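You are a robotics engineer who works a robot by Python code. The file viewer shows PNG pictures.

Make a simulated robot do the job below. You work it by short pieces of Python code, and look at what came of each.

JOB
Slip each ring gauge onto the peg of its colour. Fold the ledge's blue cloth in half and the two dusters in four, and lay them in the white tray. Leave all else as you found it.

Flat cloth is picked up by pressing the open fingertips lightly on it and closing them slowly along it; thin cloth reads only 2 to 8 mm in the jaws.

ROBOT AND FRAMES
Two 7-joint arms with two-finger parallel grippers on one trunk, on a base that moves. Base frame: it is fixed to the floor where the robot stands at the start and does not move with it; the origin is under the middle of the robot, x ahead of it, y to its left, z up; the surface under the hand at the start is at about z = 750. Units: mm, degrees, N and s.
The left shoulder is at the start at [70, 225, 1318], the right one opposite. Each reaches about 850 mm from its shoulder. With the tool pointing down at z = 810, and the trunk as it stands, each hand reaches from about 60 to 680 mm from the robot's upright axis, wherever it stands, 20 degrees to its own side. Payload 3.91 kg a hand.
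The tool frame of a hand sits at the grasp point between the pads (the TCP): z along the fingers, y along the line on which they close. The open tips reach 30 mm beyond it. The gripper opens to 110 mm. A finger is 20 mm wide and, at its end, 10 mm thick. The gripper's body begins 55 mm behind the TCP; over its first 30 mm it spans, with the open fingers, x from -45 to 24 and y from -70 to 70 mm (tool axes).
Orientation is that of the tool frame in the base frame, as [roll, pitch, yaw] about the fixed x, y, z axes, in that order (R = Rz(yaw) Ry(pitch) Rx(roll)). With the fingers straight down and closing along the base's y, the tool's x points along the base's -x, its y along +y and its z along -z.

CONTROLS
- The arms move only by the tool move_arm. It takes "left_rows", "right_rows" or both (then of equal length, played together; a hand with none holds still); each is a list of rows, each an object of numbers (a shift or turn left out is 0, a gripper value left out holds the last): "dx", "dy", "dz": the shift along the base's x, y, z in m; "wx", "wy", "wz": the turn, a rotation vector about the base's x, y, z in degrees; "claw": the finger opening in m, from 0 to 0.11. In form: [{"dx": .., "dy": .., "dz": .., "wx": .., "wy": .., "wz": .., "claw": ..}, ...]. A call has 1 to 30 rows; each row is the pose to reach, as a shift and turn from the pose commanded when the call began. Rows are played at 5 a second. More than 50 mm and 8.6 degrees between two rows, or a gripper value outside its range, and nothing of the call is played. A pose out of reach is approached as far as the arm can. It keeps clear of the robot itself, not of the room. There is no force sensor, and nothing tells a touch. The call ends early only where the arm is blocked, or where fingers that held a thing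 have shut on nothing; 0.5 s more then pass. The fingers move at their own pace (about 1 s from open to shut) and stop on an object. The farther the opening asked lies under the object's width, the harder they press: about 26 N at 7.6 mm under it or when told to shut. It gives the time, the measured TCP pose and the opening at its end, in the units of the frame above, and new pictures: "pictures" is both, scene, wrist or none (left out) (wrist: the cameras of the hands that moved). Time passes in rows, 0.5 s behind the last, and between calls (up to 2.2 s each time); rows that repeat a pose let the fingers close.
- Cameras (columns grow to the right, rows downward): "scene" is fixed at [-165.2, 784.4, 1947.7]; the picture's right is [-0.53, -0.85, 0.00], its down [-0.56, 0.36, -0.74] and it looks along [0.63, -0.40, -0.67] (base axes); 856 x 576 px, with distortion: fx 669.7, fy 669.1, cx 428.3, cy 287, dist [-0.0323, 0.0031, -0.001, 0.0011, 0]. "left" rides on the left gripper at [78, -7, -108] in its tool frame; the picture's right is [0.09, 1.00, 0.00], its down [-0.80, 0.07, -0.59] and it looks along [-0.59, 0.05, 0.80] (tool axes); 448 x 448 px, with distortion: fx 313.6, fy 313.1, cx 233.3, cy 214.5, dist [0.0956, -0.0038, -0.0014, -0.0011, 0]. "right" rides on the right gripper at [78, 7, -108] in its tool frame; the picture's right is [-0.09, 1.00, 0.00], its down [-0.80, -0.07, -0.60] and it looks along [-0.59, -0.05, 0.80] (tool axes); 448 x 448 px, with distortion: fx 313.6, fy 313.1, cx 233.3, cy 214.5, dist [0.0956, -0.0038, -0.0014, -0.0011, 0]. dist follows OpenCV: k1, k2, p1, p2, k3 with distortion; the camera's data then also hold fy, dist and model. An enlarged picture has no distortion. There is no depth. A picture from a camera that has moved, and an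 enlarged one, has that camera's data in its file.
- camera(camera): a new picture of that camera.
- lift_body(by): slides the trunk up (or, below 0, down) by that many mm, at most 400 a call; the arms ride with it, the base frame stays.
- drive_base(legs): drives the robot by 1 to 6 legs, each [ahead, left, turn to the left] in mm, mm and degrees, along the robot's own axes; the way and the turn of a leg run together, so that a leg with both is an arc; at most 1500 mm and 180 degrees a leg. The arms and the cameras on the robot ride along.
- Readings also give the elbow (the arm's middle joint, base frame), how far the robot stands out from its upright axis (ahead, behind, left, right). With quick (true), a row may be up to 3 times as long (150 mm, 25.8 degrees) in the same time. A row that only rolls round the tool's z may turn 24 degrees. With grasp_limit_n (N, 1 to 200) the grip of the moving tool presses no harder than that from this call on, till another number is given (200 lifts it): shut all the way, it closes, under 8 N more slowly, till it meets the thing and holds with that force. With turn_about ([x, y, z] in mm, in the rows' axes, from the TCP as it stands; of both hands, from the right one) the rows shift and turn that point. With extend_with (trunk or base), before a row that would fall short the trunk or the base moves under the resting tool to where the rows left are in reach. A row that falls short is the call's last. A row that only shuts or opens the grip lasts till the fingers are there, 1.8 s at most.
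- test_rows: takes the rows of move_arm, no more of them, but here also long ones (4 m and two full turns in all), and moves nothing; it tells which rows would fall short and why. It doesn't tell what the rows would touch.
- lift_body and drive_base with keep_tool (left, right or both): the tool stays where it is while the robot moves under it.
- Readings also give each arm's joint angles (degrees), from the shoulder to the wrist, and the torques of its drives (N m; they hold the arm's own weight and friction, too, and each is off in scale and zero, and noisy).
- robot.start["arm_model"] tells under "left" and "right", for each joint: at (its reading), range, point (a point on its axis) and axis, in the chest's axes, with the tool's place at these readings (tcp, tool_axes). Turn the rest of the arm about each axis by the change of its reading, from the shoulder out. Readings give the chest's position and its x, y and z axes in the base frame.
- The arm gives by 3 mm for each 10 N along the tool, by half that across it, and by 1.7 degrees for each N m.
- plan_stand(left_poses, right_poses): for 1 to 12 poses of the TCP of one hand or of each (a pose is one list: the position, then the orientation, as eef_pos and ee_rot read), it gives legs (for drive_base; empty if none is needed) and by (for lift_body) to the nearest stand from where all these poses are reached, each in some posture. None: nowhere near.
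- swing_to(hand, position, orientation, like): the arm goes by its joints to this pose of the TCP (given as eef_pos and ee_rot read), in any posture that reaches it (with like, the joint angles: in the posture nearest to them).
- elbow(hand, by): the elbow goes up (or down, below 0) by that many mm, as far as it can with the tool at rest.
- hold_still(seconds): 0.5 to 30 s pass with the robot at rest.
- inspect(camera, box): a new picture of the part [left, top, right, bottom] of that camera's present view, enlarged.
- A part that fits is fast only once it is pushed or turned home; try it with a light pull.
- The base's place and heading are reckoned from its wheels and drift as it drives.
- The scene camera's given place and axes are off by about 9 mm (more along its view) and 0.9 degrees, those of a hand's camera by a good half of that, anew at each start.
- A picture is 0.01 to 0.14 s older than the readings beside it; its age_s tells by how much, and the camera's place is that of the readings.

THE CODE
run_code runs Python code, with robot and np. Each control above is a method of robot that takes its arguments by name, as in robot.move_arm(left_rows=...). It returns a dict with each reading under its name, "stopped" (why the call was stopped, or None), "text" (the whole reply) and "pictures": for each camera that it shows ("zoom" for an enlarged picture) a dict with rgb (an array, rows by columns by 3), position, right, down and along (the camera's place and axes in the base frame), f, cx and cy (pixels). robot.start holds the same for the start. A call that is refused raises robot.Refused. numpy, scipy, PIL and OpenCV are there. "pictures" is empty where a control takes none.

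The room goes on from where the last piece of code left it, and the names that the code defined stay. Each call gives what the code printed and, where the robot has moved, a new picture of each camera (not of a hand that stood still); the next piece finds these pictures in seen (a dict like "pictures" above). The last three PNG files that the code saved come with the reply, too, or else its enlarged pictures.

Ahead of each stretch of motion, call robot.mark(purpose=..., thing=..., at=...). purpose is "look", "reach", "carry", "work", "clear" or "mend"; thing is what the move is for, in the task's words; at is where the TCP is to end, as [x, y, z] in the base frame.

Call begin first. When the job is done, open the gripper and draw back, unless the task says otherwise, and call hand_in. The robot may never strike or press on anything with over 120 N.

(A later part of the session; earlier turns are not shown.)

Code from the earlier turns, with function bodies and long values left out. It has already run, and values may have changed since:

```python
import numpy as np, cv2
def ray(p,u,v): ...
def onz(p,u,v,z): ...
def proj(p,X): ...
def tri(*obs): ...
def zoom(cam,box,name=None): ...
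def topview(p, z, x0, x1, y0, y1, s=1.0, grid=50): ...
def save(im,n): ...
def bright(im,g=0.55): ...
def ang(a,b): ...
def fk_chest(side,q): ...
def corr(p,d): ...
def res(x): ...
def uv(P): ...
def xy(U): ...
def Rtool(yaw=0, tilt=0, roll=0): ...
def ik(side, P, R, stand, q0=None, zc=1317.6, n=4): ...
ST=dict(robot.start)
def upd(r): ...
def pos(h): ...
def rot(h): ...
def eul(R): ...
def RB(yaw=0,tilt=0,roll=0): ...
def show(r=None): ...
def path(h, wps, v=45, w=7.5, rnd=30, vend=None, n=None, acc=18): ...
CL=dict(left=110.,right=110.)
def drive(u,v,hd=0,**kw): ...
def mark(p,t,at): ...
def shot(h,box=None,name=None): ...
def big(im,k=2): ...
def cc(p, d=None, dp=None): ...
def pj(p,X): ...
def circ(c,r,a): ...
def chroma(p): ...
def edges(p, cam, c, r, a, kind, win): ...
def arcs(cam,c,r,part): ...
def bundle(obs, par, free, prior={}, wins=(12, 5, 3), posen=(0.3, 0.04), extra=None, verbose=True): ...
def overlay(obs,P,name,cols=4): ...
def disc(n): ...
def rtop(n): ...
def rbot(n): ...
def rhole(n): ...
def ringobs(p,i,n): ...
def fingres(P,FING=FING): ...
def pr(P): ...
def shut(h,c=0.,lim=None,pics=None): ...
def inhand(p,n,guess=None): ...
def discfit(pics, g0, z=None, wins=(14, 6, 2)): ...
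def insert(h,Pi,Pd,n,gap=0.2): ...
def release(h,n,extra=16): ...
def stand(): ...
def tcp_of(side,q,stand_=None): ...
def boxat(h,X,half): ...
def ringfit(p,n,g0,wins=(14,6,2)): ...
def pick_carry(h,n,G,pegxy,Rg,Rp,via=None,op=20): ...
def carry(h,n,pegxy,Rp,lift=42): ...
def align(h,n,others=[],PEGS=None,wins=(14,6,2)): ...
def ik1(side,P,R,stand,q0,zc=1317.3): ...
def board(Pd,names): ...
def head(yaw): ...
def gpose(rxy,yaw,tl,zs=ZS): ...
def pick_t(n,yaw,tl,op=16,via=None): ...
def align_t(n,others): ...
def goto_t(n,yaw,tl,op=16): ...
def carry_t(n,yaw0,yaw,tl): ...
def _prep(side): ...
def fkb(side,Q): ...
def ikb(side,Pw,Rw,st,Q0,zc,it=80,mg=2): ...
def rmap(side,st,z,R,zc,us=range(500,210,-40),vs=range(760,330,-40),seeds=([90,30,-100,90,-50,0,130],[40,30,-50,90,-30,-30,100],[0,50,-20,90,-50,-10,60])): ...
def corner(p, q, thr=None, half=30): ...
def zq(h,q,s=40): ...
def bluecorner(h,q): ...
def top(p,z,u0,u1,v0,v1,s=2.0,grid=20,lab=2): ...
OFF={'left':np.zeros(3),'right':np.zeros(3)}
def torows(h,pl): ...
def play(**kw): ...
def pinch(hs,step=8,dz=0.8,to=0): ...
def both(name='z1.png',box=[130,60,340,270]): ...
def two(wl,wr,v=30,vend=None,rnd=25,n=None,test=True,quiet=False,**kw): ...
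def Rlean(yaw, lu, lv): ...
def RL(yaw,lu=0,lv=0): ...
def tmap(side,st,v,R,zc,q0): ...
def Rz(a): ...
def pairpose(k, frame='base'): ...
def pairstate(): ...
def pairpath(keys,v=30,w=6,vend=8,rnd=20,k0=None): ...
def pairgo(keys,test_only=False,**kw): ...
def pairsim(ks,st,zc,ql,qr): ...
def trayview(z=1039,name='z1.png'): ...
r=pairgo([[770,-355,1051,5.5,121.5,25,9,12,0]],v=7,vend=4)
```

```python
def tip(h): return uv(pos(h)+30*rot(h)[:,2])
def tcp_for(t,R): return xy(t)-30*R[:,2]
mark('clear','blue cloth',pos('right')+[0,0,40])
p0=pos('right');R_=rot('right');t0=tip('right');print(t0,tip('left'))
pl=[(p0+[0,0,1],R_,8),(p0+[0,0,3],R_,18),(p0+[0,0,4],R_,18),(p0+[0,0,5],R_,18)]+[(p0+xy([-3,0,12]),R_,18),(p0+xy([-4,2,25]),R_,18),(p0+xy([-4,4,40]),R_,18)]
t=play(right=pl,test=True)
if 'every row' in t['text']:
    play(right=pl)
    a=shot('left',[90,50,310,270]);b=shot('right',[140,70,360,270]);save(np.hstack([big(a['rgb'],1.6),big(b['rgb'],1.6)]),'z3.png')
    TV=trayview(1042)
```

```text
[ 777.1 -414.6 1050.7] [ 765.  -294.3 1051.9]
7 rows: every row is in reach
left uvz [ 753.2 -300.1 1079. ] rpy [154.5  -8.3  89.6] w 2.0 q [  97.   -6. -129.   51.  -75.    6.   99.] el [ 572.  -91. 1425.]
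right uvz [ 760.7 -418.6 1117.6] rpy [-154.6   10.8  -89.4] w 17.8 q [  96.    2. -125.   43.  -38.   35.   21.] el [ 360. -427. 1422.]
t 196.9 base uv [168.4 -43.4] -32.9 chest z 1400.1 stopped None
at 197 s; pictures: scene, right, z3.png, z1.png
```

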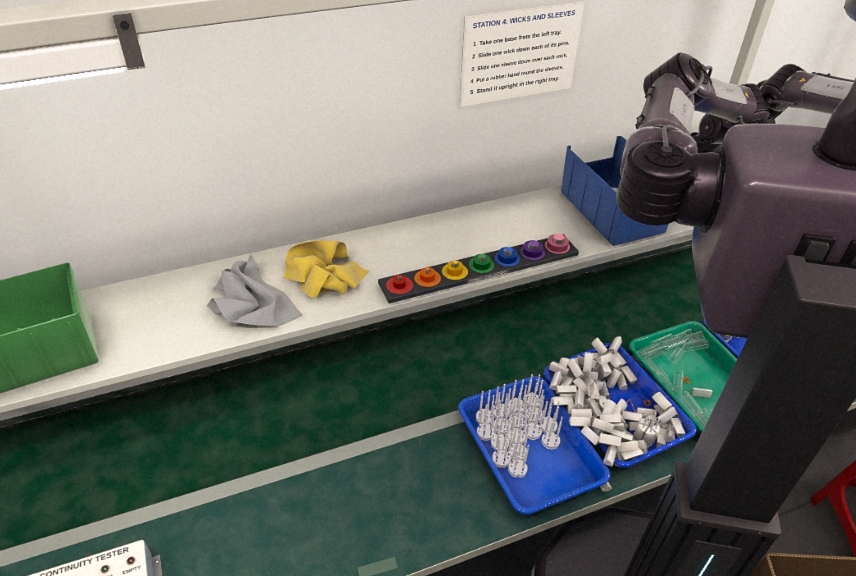

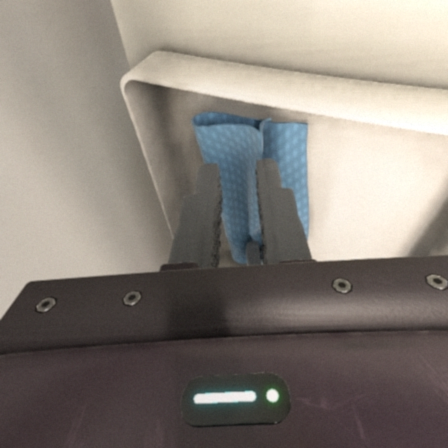

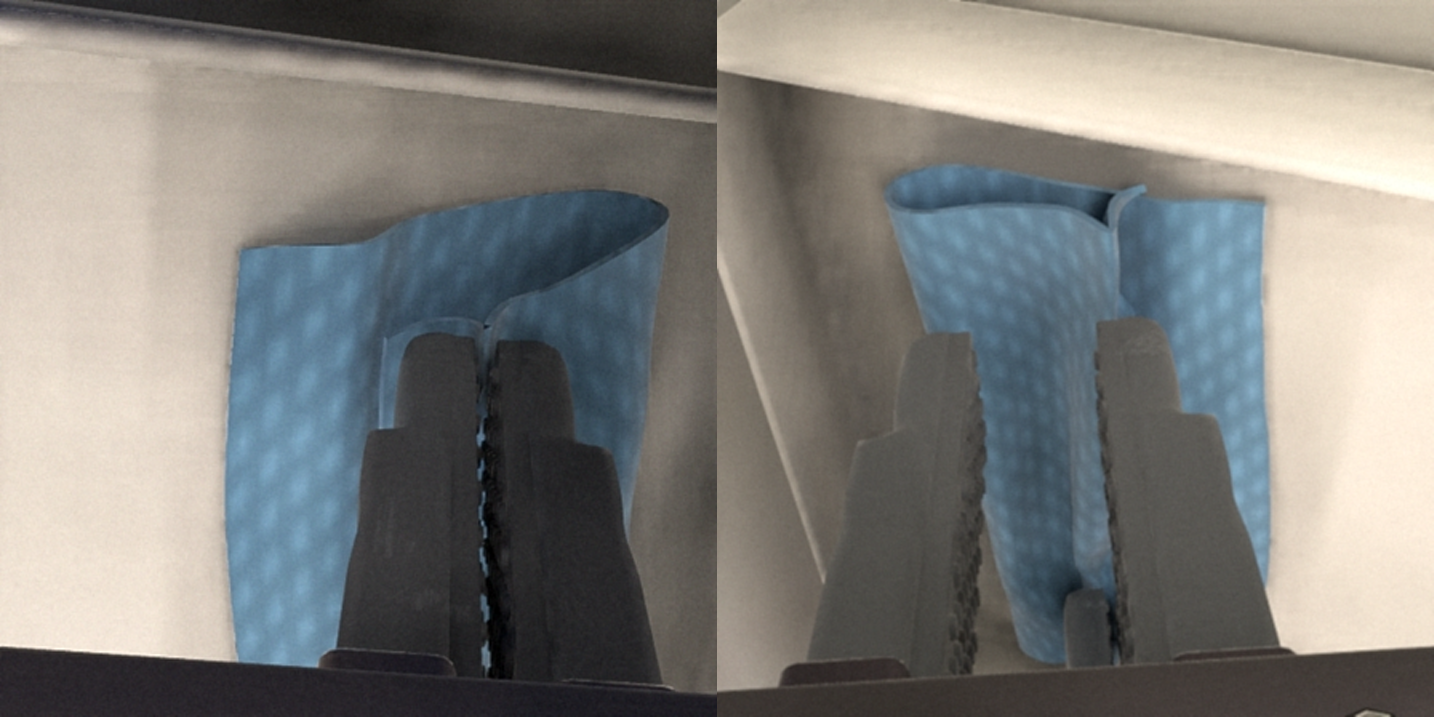

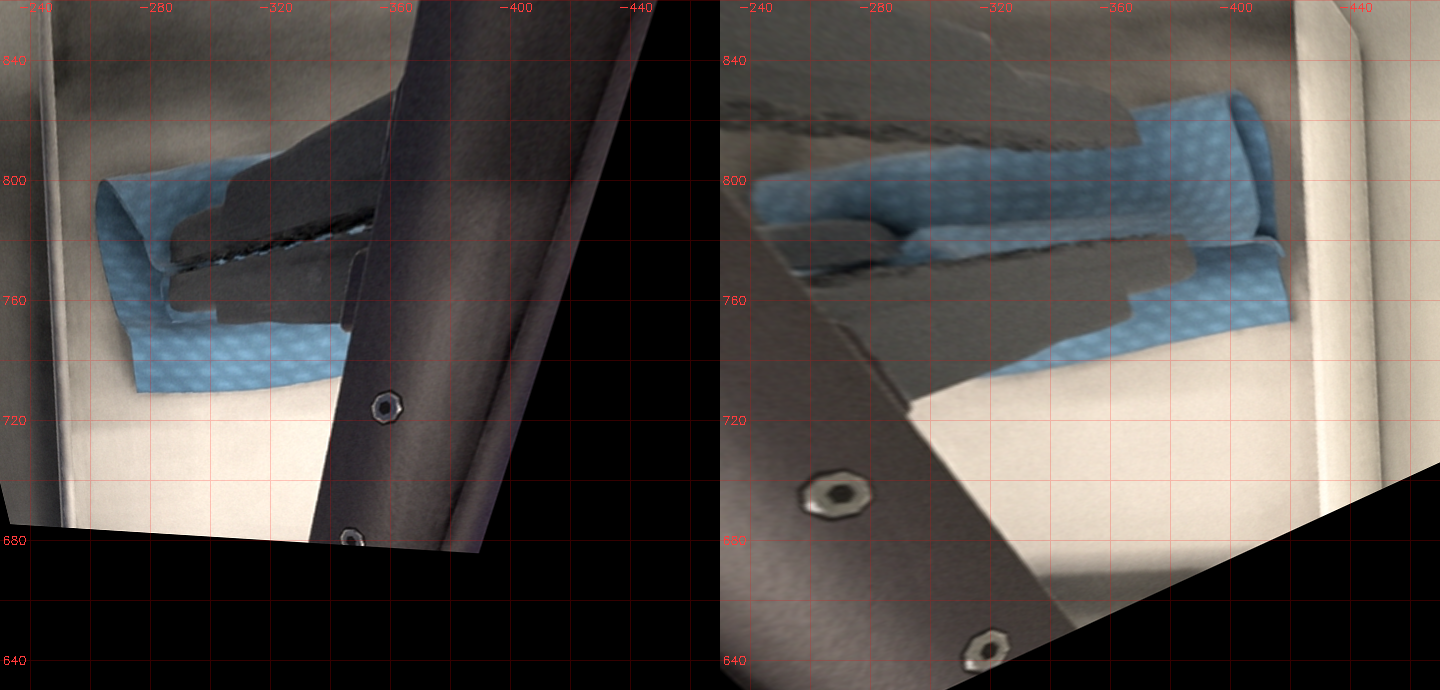

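```python
mark('clear','blue cloth',xy([600,-150,1235]))
p0=pos('left');R_=rot('left')
pl=[(p0+[0,0,1],R_,8),(p0+[0,0,3],R_,18),(p0+[0,0,4],R_,18),(p0+[0,0,5],R_,18),(p0+xy([-3,0,14]),R_,18)]
CL0=CL['left'];CL['left']=18
rest=path('left',[(p0+xy([-8,0,60]),None,None),(xy([690,-290,1225]),RL(-80,20,5),None),(xy([600,-150,1235]),RL(-45,15,0),60)],rnd=30)[1:]
CL['left']=CL0
t=play(left=pl+rest,test=True)
if 'every row' in t['text']:
    play(left=pl+rest)
    mark('reach','blue cloth',xy([775,-405,1072]))
    r=drive(165,-25,0,keep_tool='right')
    b=shot('right',[140,70,360,270],'z3.png')
```

```text
15 rows: left hand would fall short: row 5, 6 (row 5: the arm would meet the other arm; short by 8.0 mm and 0.0 degrees; another posture of the arm reaches the last pose; with extend_with the robot looks for a place from which the rows are in reach)
at 197 s; pictures: scene
```

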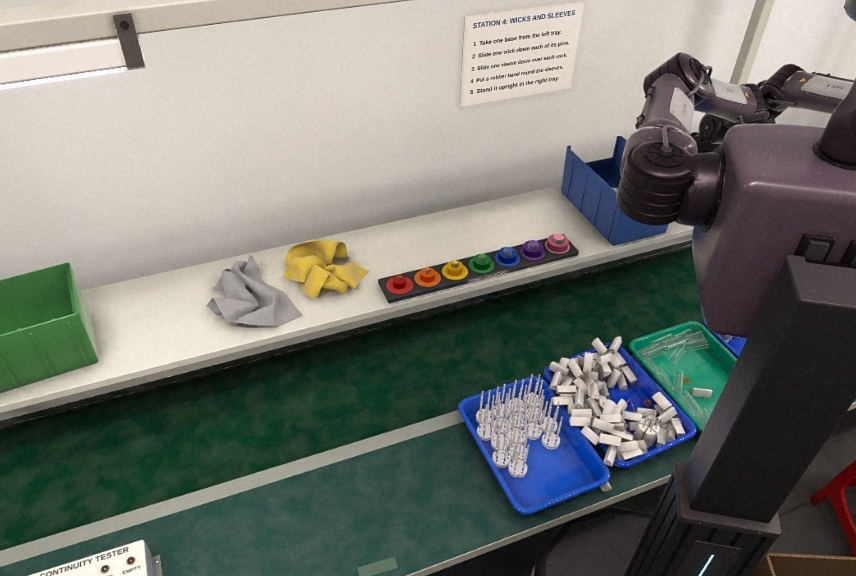

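```python
pr_=path('right',[(xy([745,-450,1125]),RL(90,22,8),None)],n=4)
t=play(left=pl+rest,right=pr_,test=True)
if 'every row' in t['text']:
    play(left=pl+rest,right=pr_)
    b0=shot('right',[100,30,380,280],'z2.png')
    mark('reach','blue cloth',xy([775,-405,1072]))
    r=drive(165,-25,0,keep_tool='right')
```

```text
15 rows: every row is in reach
left uvz [ 600.  -149.7 1234.9] rpy [169.4  10.5 124.1] w 60.5 q [ 134.   32. -118.  125.  -74.   15.  165.] el [ 591.  121. 1579.]
right uvz [ 745.  -449.4 1124.9] rpy [-157.7    7.4  -96.9] w 17.8 q [ 100.    4. -128.   47.  -40.   32.   26.] el [ 352. -436. 1439.]
t 201.1 base uv [168.4 -43.4] -32.9 chest z 1400.4 stopped None
left uvz [ 585.7  116.1 1234.8] rpy [169.3  10.5 156.8] w 60.5 q [ 134.   32. -119.  125.  -74.   15.  165.] el [ 432.  342. 1578.]
right uvz [ 741.8 -452.8 1123.9] rpy [-157.7    7.5  -96.9] w 17.8 q [ 118.   65. -136.   85.  -47.   13.   22.] el [ 363. -516. 1454.]
t 206.3 base uv [159.2 -21.2] -0.1 chest z 1400.1 stopped None
at 206 s; pictures: scene, right, left, z2.png
```

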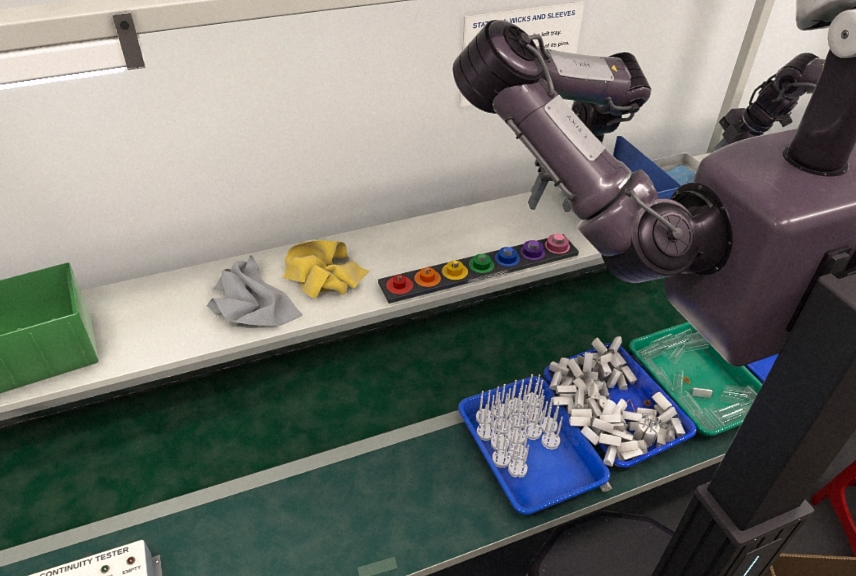

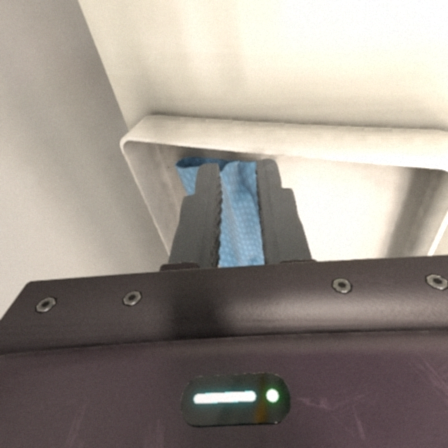

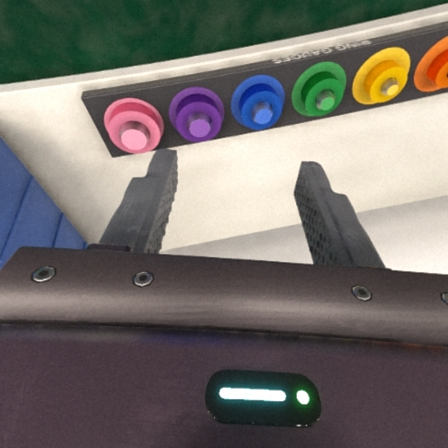

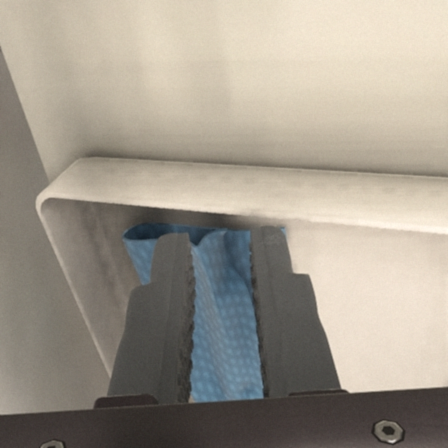

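```python
pl=path('right',[(xy([775,-385,1130]),RL(98),75)],v=25)
t=play(right=pl,test=True)
if 'every row' in t['text']:
    play(right=pl);BV=shot('right',[120,50,360,275]);save(big(BV['rgb']),'z2.png');save(top(BV,1042,700,860,-450,-240,4,10),'z1.png')
```

```text
4 rows: every row is in reach
left uvz [ 586.2  116.7 1234.6] rpy [169.3  10.5 156.8] w 60.5 q [ 134.   32. -118.  125.  -74.   16.  165.] el [ 432.  342. 1578.]
right uvz [ 776.8 -382.8 1130.1] rpy [180.   -0.2 -91.8] w 75.2 q [ 106.   34. -128.   57.  -72.   27.   15.] el [ 486. -403. 1459.]
t 208.2 base uv [159.2 -21.3] -0.1 chest z 1399.5 stopped None
at 208 s; pictures: scene, right, z2.png, z1.png
```

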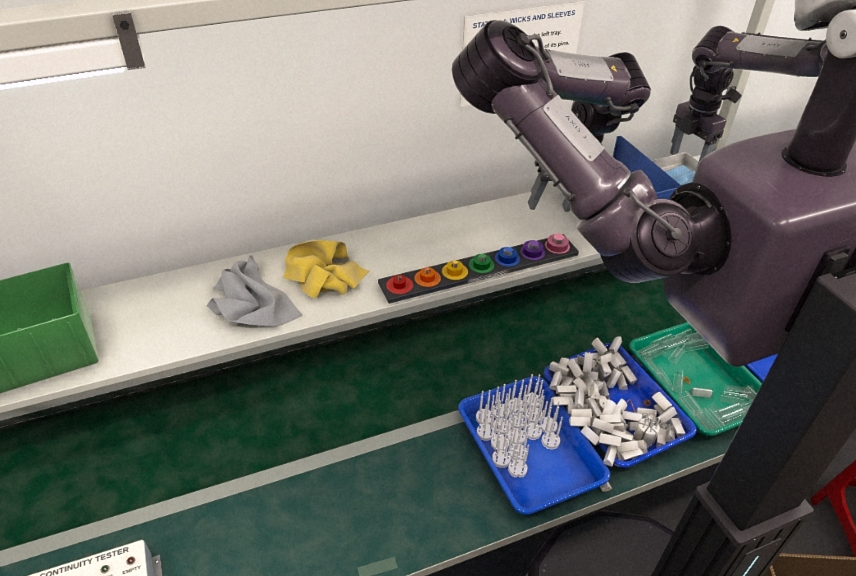

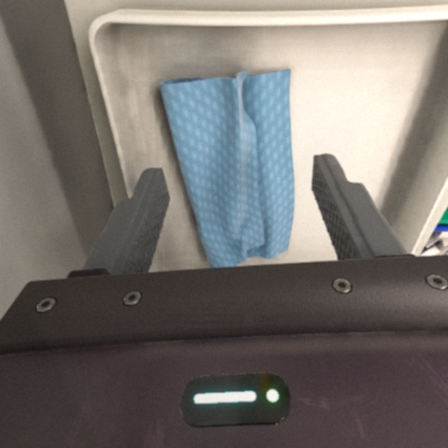

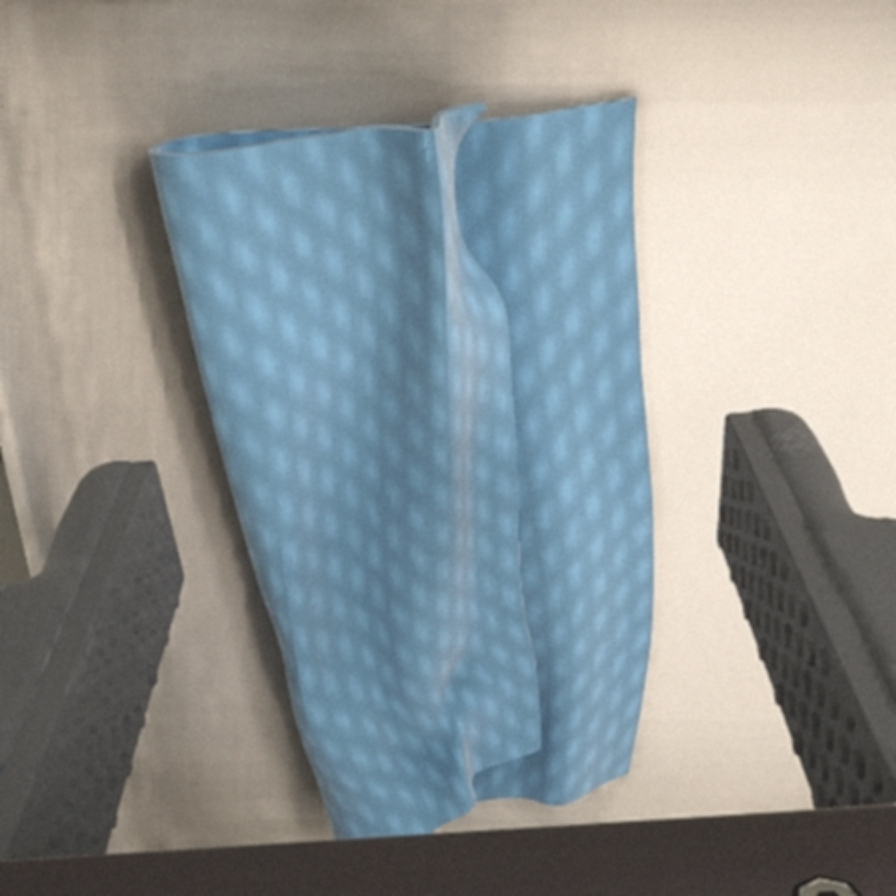

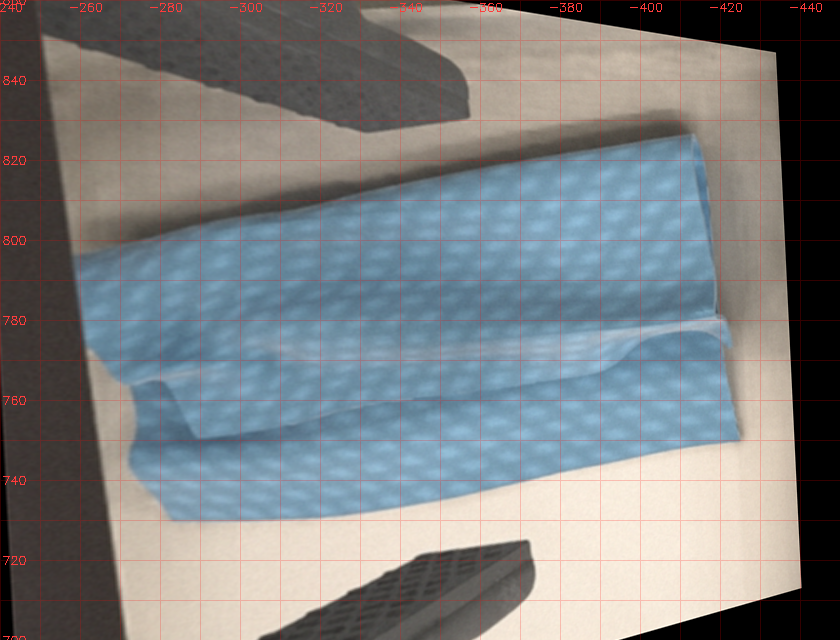

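```python
def spread(h,u,v,yaw,zc,w0,w1,side=1,up=30,n=4,via=None,end=None):
    # fingertips down astride, then open; side=+1: the finger on the tool's +y (hand's left) travels, the other stays; 0: both
    R=RL(yaw);G=xy([u,v,zc]);ydir=R[:,1]
    pl=path(h,(via or [])+[(G+[0,0,up],R,w0),(G,None,None)],vend=4,rnd=12,v=35)
    pl.insert(len(pl)-1,pl[-2]) if False else None
    t=play(**{h:pl},test=True)
    if 'every row' not in t['text']: return False
    play(**{h:pl},quiet=True);print('contact',pos(h)-G,'w',ST[h+'_gripper_width']);OFF[h]=np.array([0,0,G[2]-pos(h)[2]])
    pl=[(G+ydir*side*(w1-w0)/2*(i+1)/n+[0,0,0.02*i],R,w0+(w1-w0)*(i+1)/n) for i in range(n)];E=pl[-1][0]
    pl+=[(E+[0,0,0.2],R,w1),(E+[0,0,0.3],R,w1),(E+[0,0,10],R,w1),(E+[0,0,28],R,w1)]
    if end is not None: pl+=[((E+[0,0,28]+end[0])/2,R,(w1+end[1])/2),(end[0],R,end[1])]
    play(**{h:pl},quiet=True);return True
mark('work','blue cloth',xy([769,-298,1069]))
if spread('right',769,-298,100,1068.5,8,23,n=4,end=(xy([772,-345,1120]),60)):
    BV=shot('right',[120,0,360,275]);save(big(BV['rgb']),'z2.png');save(top(BV,1042,700,860,-450,-240,4,10),'z1.png')
```

```text
6 rows: every row is in reach
contact [-0.2  0.3  6.1] w 7.2
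at 213 s; pictures: scene, right, z2.png, z1.png
```

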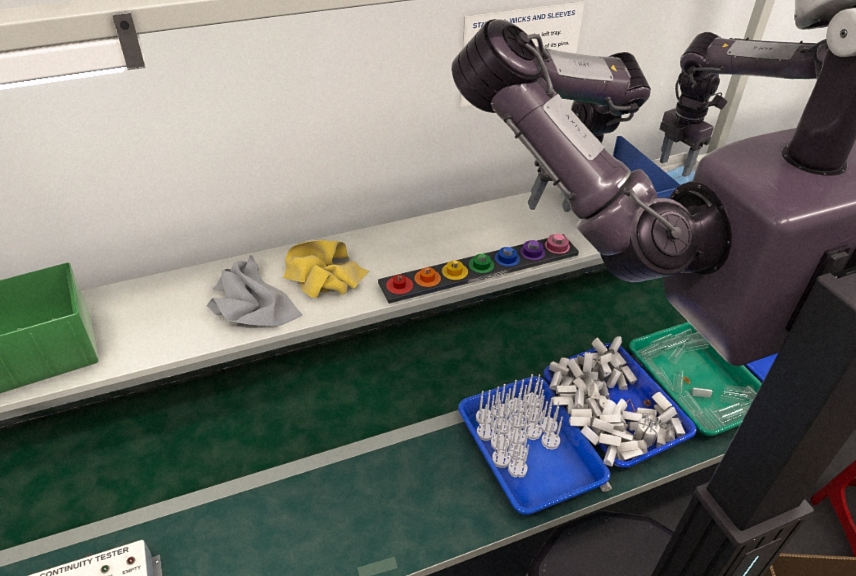

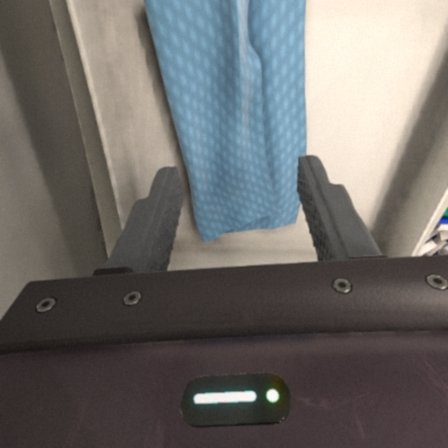

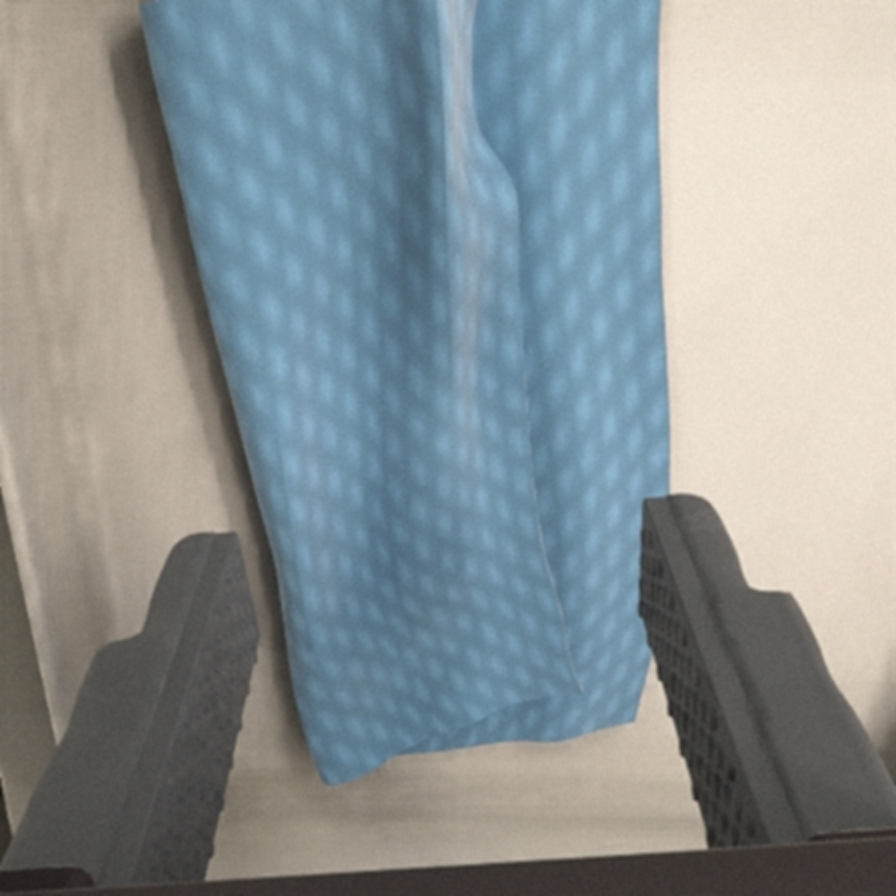

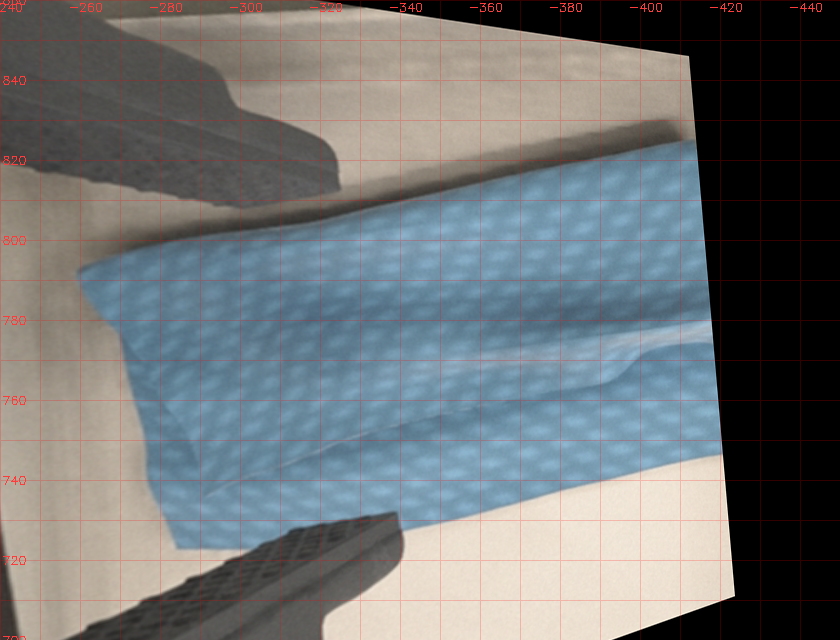

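```python
mark('work','blue cloth',xy([774,-386,1072]))
if spread('right',774,-386,98,1071.8,8,27,n=5,end=(xy([775,-392,1112]),50)):
    BV=shot('right',[120,0,360,275]);save(big(BV['rgb']),'z2.png');save(top(BV,1045,700,860,-450,-240,4,10),'z1.png')
```

```text
4 rows: every row is in reach
contact [-0.  -0.4  2.7] w 3.0
at 217 s; pictures: scene, right, z2.png, z1.png
```

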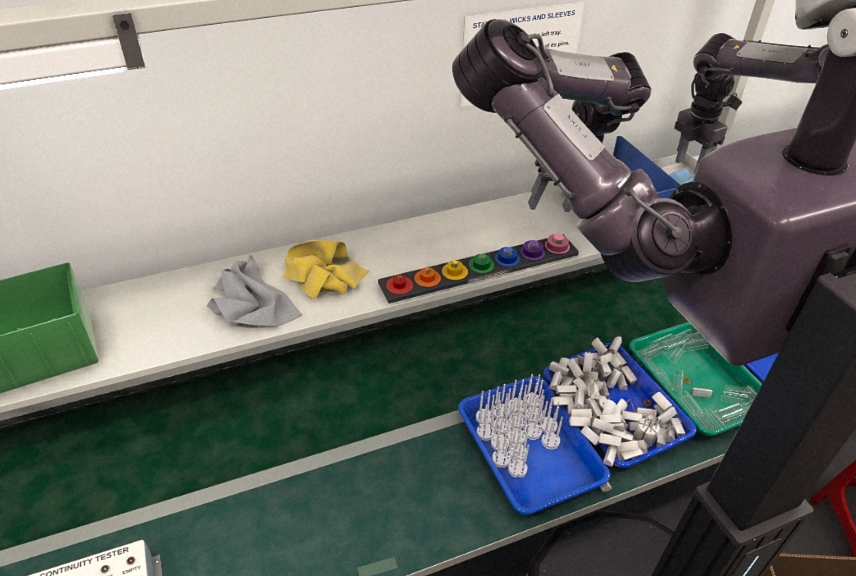

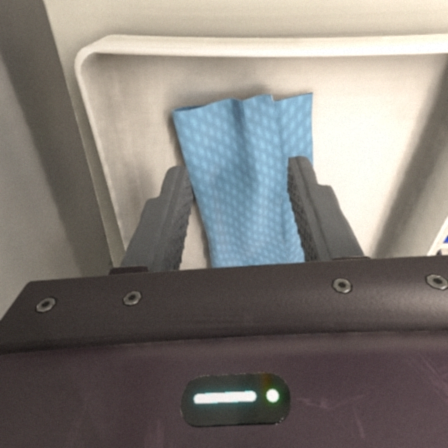

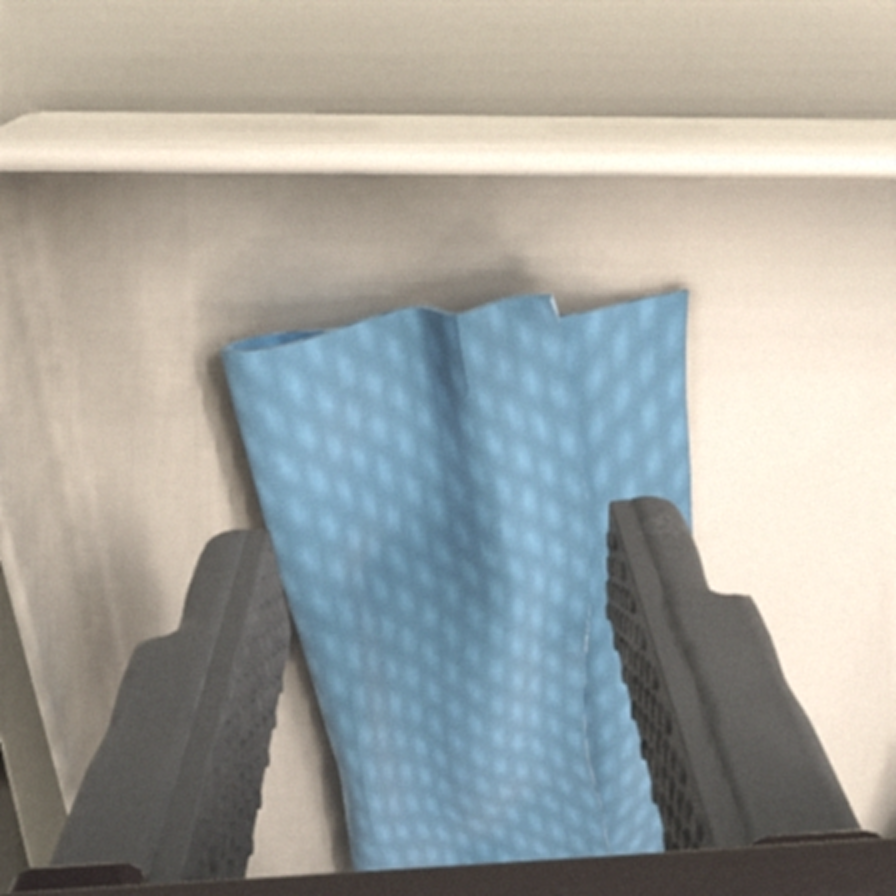

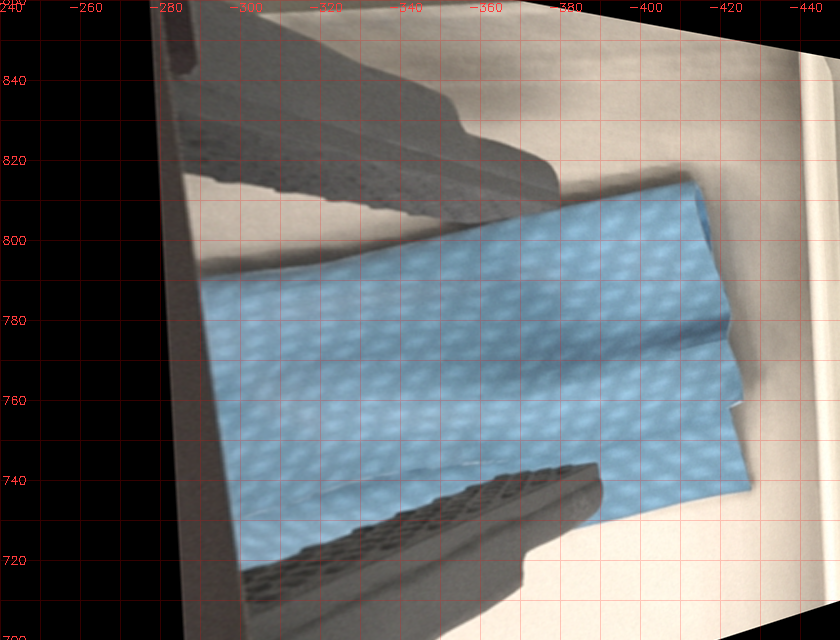

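```python
a=shot('right',[225,70,325,170]);b=shot('right',[215,160,325,270]);save(np.hstack([big(a['rgb'],1.6),big(b['rgb'],1.6)]),'z1.png')
s=zoom('scene',[650,140,720,200],'z2.png')
```

```text
at 217 s; pictures: z1.png, z2.png
```

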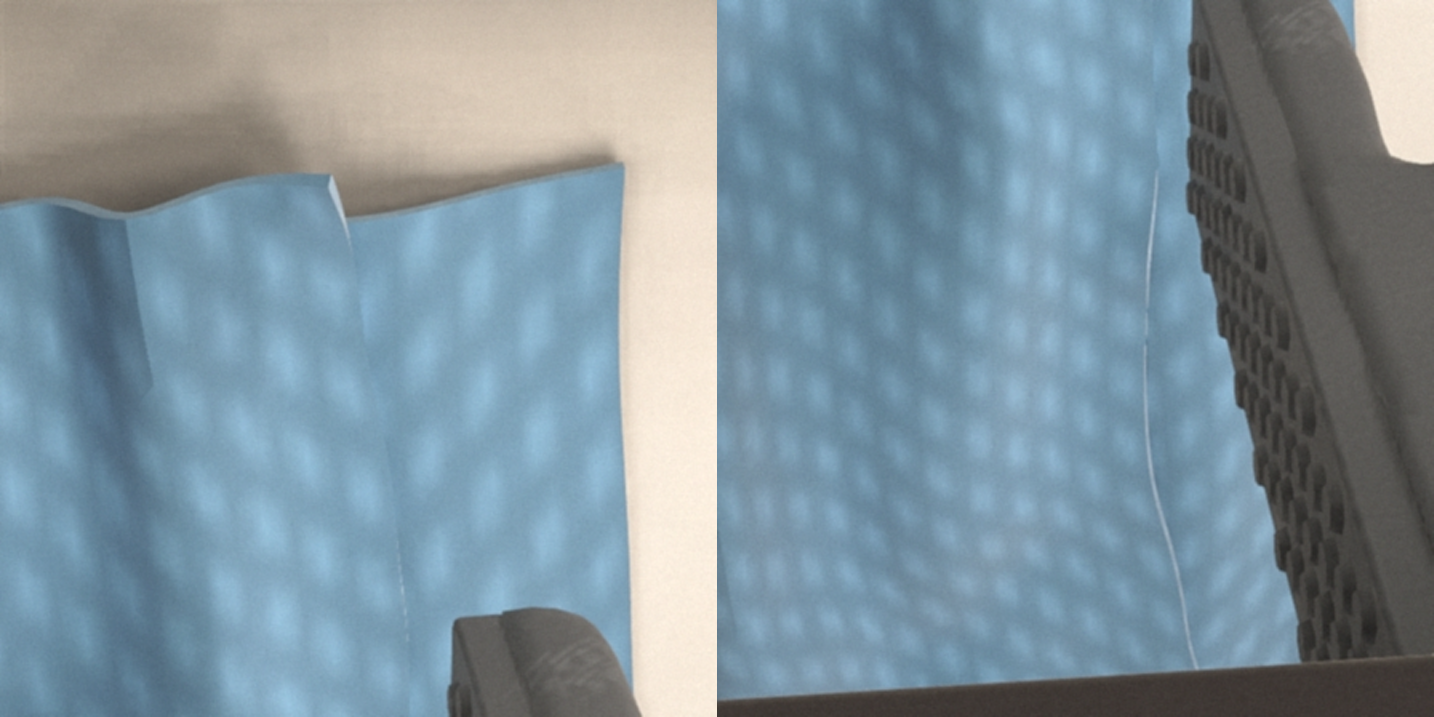

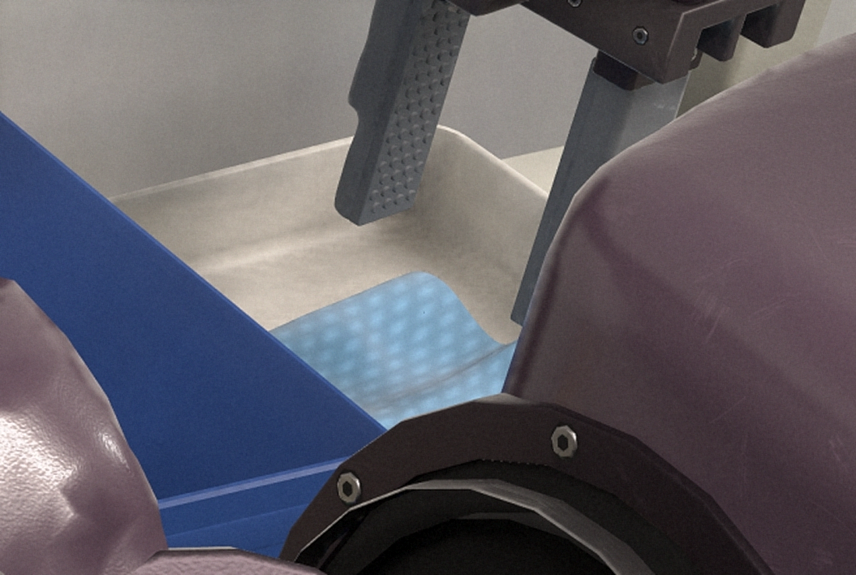

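```python
R_=RL(11);d=head(11);G=xy([791,-351,1077.2]);mark('work','blue cloth',G-17*d)
pl=path('right',[(xy([785,-360,1115]),RL(30),70),(G+[0,0,22],R_,70),(G,None,None)],vend=4,rnd=12,v=40,w=8.3)
pl+=[(G-d*s,R_,70) for s in [3,7,11,15,17,17.2]]+[(G-d*17.2+[0,0,z],R_,70) for z in [8,22]]+[(G-d*25+[0,0,42],R_,85)]
t=play(right=pl,test=True)
if 'every row' in t['text']:
    play(right=pl);BV=shot('right',[50,0,420,275]);save(big(BV['rgb']),'z2.png');save(top(BV,1045,690,860,-450,-240,4,10),'z1.png')
```

```text
23 rows: every row is in reach
left uvz [ 586.2  116.5 1234.5] rpy [169.3  10.4 156.8] w 60.5 q [ 134.   31. -118.  125.  -74.   15.  165.] el [ 432.  342. 1578.]
right uvz [ 766.4 -356.  1118.3] rpy [-180.     0.1 -178.8] w 85.0 q [ 102.   36. -119.   62.  -75.   19.  104.] el [ 482. -414. 1444.]
t 222.2 base uv [159.3 -21.3] -0.1 chest z 1399.9 stopped None
at 222 s; pictures: scene, right, z2.png, z1.png
```

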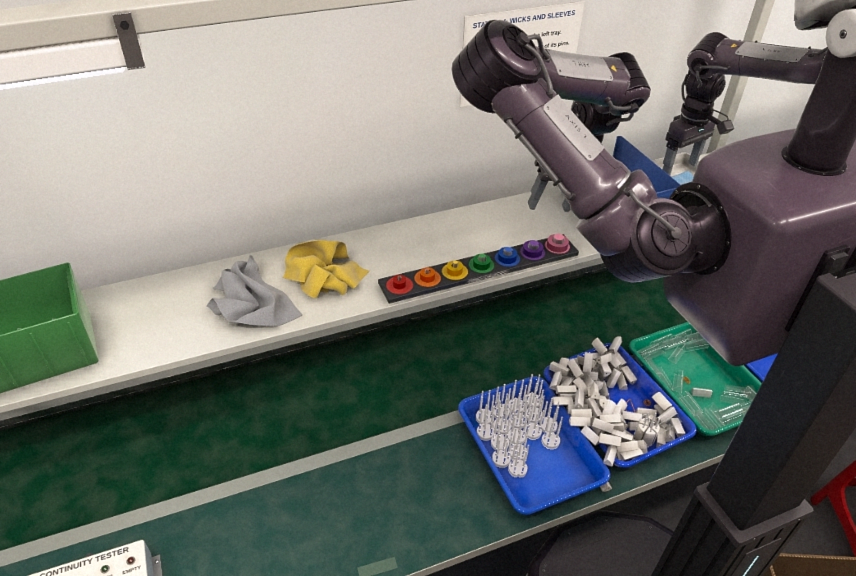

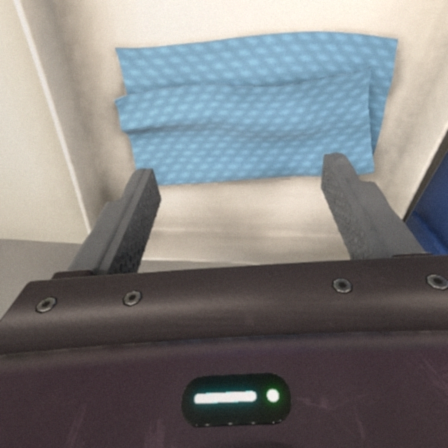

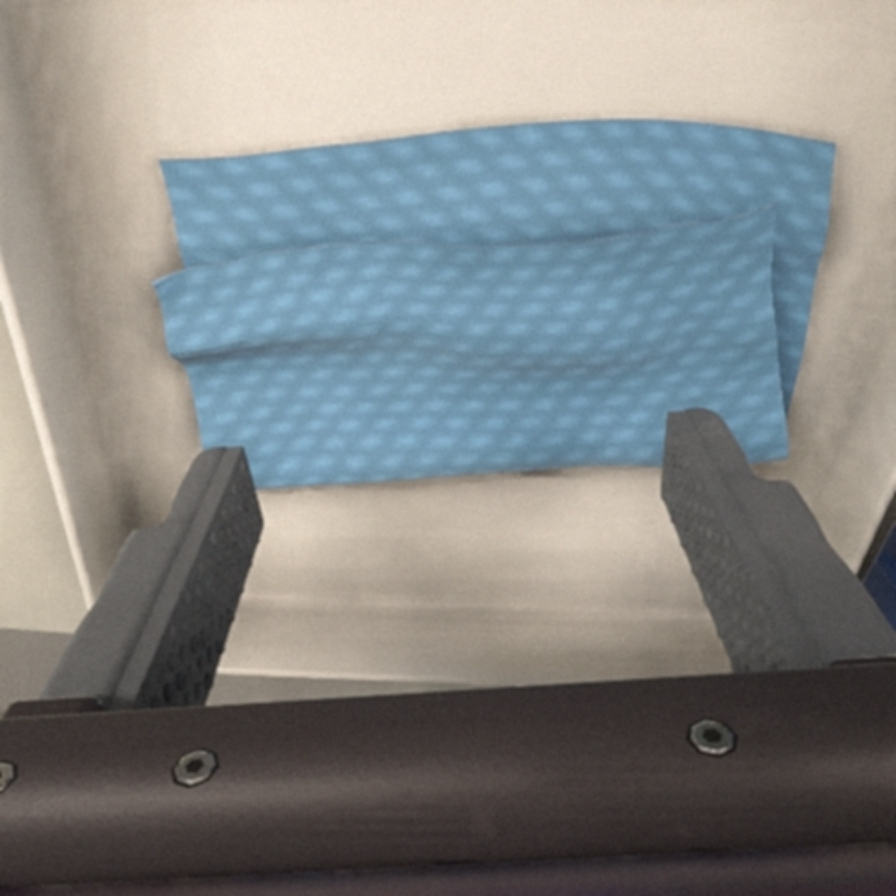

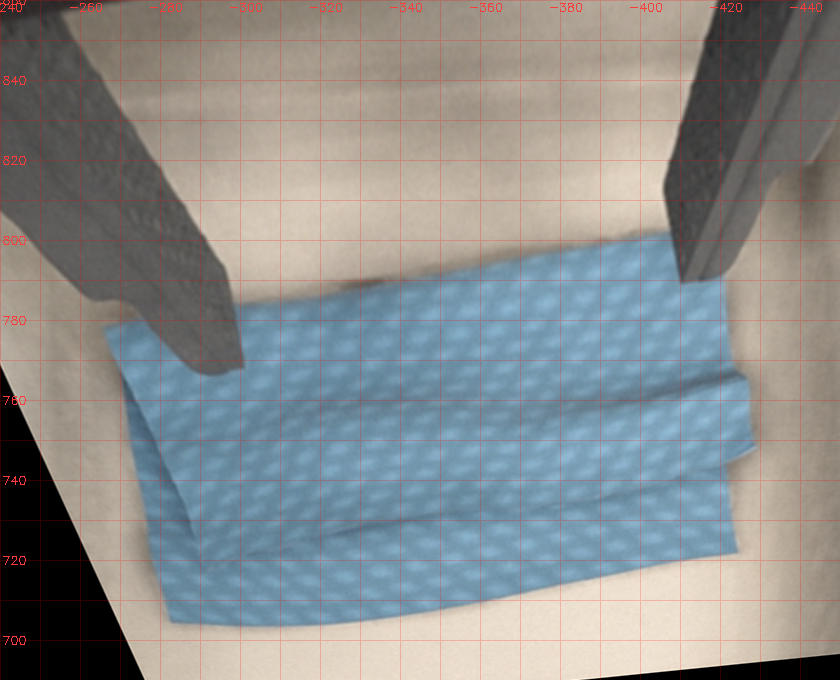

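```python
def pinroll(u_b,v_b,yaw,zb,w,dh):
    # B's inner tip edge at (u_b,v_b,zb); A's tip dh higher; returns TCP, R
    lu=np.degrees(np.arcsin(dh/w));R=Rz(yaw-90-9.8)@Rlean(90,lu,0)
    tipc=xy([u_b,v_b,zb])-R[:,1]*w/2
    return tipc-30*R[:,2],R
G,R_=pinroll(717.5,-378,99,1041.7,64,3.6);mark('work','blue cloth',G)
pl=path('right',[(G+[0,0,38],R_,64),(G,None,None)],vend=4,rnd=12,v=40,w=8.3)
t=play(right=pl,test=True)
if 'every row' in t['text']:
    play(right=pl);print(pos('right')-G);OFF['right']=np.array([0,0,G[2]-pos('right')[2]])
    a=shot('right',[110,40,350,275])
    pl=[(*pinroll(717.5,-378,99,1041.7,w,3.6),w) for w in [60,56,52,48,44,44]]
    play(right=pl);OFF['right']=np.array([0,0,pl[-1][0][2]-pos('right')[2]])
    b=shot('right',[110,40,350,275]);save(np.hstack([big(a['rgb'],1.6),big(b['rgb'],1.6)]),'z2.png');save(np.hstack([top(a,1045,690,830,-450,-280,4,10),top(b,1045,690,830,-450,-280,4,10)]),'z1.png')
```

```text
14 rows: every row is in reach
left uvz [ 585.3  116.8 1235. ] rpy [169.3  10.5 156.8] w 60.5 q [ 134.   31. -118.  125.  -74.   15.  165.] el [ 432.  342. 1578.]
right uvz [ 746.9 -373.4 1075.8] rpy [-177.     0.1  -90.8] w 63.0 q [ 102.   43. -124.   71.  -65.   15.   20.] el [ 463. -442. 1436.]
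t 225.3 base uv [159.3 -21.3] -0.1 chest z 1400.0 stopped None
[-0.5 -0.1  2.3]
left uvz [ 585.7  116.9 1234.7] rpy [169.3  10.5 156.8] w 60.5 q [ 134.   31. -118.  125.  -74.   15.  165.] el [ 432.  341. 1578.]
right uvz [ 738.1 -374.4 1076. ] rpy [-175.1    0.1  -90.9] w 43.8 q [ 102.   46. -123.   76.  -64.   12.   22.] el [ 450. -456. 1436.]
t 226.7 base uv [159.3 -21.3] -0.1 chest z 1399.9 stopped None
at 227 s; pictures: scene, right, z2.png, z1.png
```

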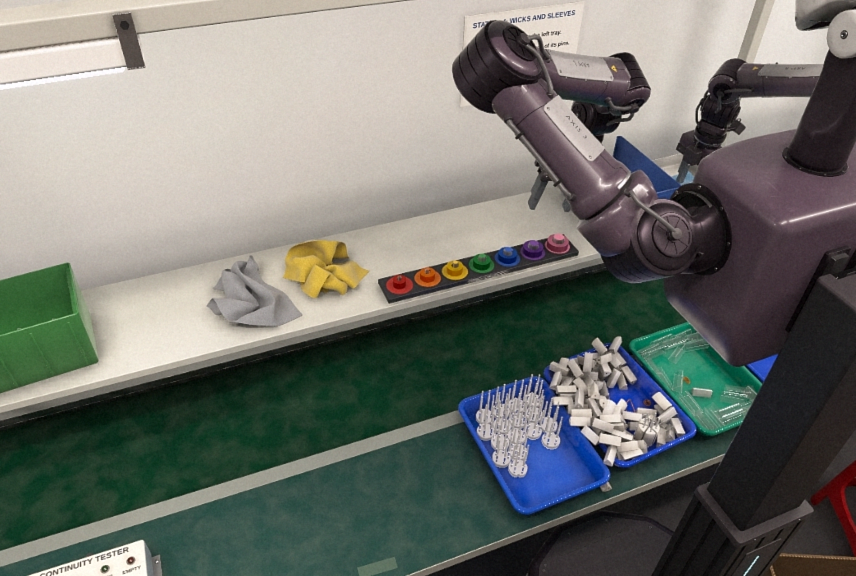

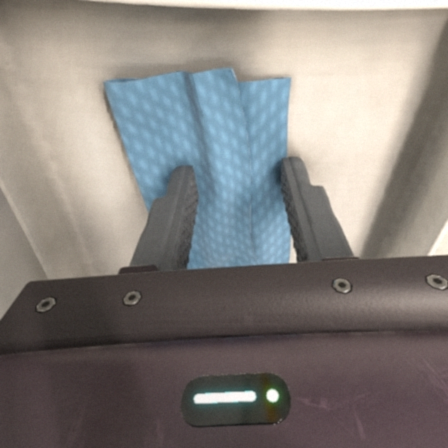

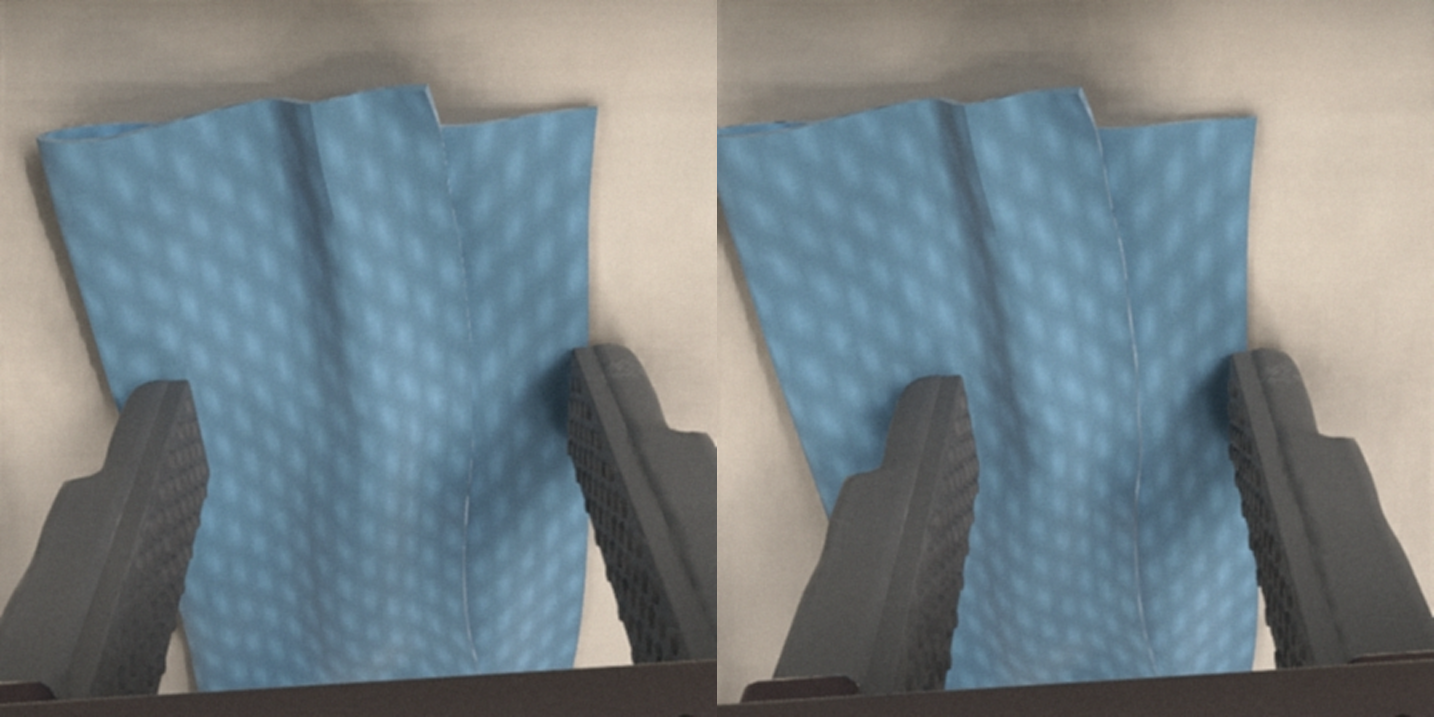

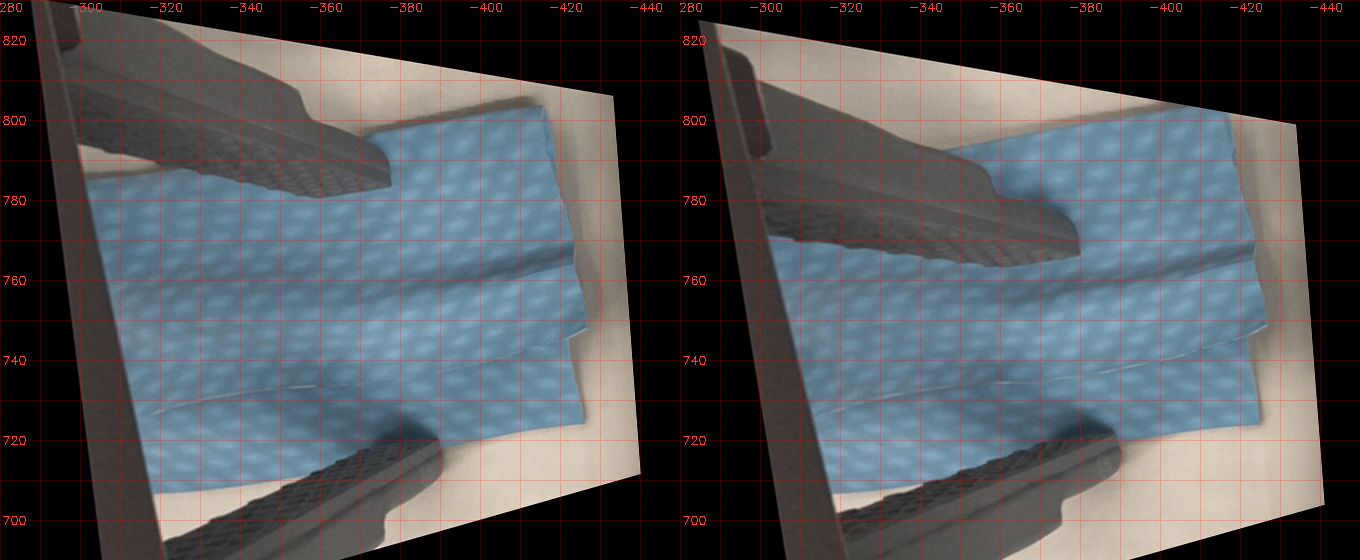

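```python
pl=[(*pinroll(718.5,-378,99,1041.7,w,dh),w) for w,dh in [(50,3.6),(56,3.6),(60,3.0),(60,1.6),(60,0.6),(60,0.5),(56,0.5),(52,0.5),(49,0.5),(49,0.52)]]
play(right=pl);OFF['right']=np.array([0,0,pl[-1][0][2]-pos('right')[2]])
a=b;b=shot('right',[110,40,350,275]);save(np.hstack([big(a['rgb'],1.6),big(b['rgb'],1.6)]),'z2.png');save(np.hstack([top(a,1045,690,830,-450,-280,4,10),top(b,1045,690,830,-450,-280,4,10)]),'z1.png')
```

```text
left uvz [ 585.9  116.7 1234.8] rpy [169.3  10.5 156.8] w 60.5 q [ 134.   31. -118.  125.  -74.   15.  165.] el [ 432.  341. 1578.]
right uvz [ 742.  -374.2 1074.4] rpy [-179.2   -0.1  -90.8] w 48.8 q [ 101.   42. -124.   69.  -67.   16.   20.] el [ 466. -437. 1435.]
t 229.4 base uv [159.3 -21.3] -0.1 chest z 1399.9 stopped None
at 229 s; pictures: scene, right, z2.png, z1.png
```

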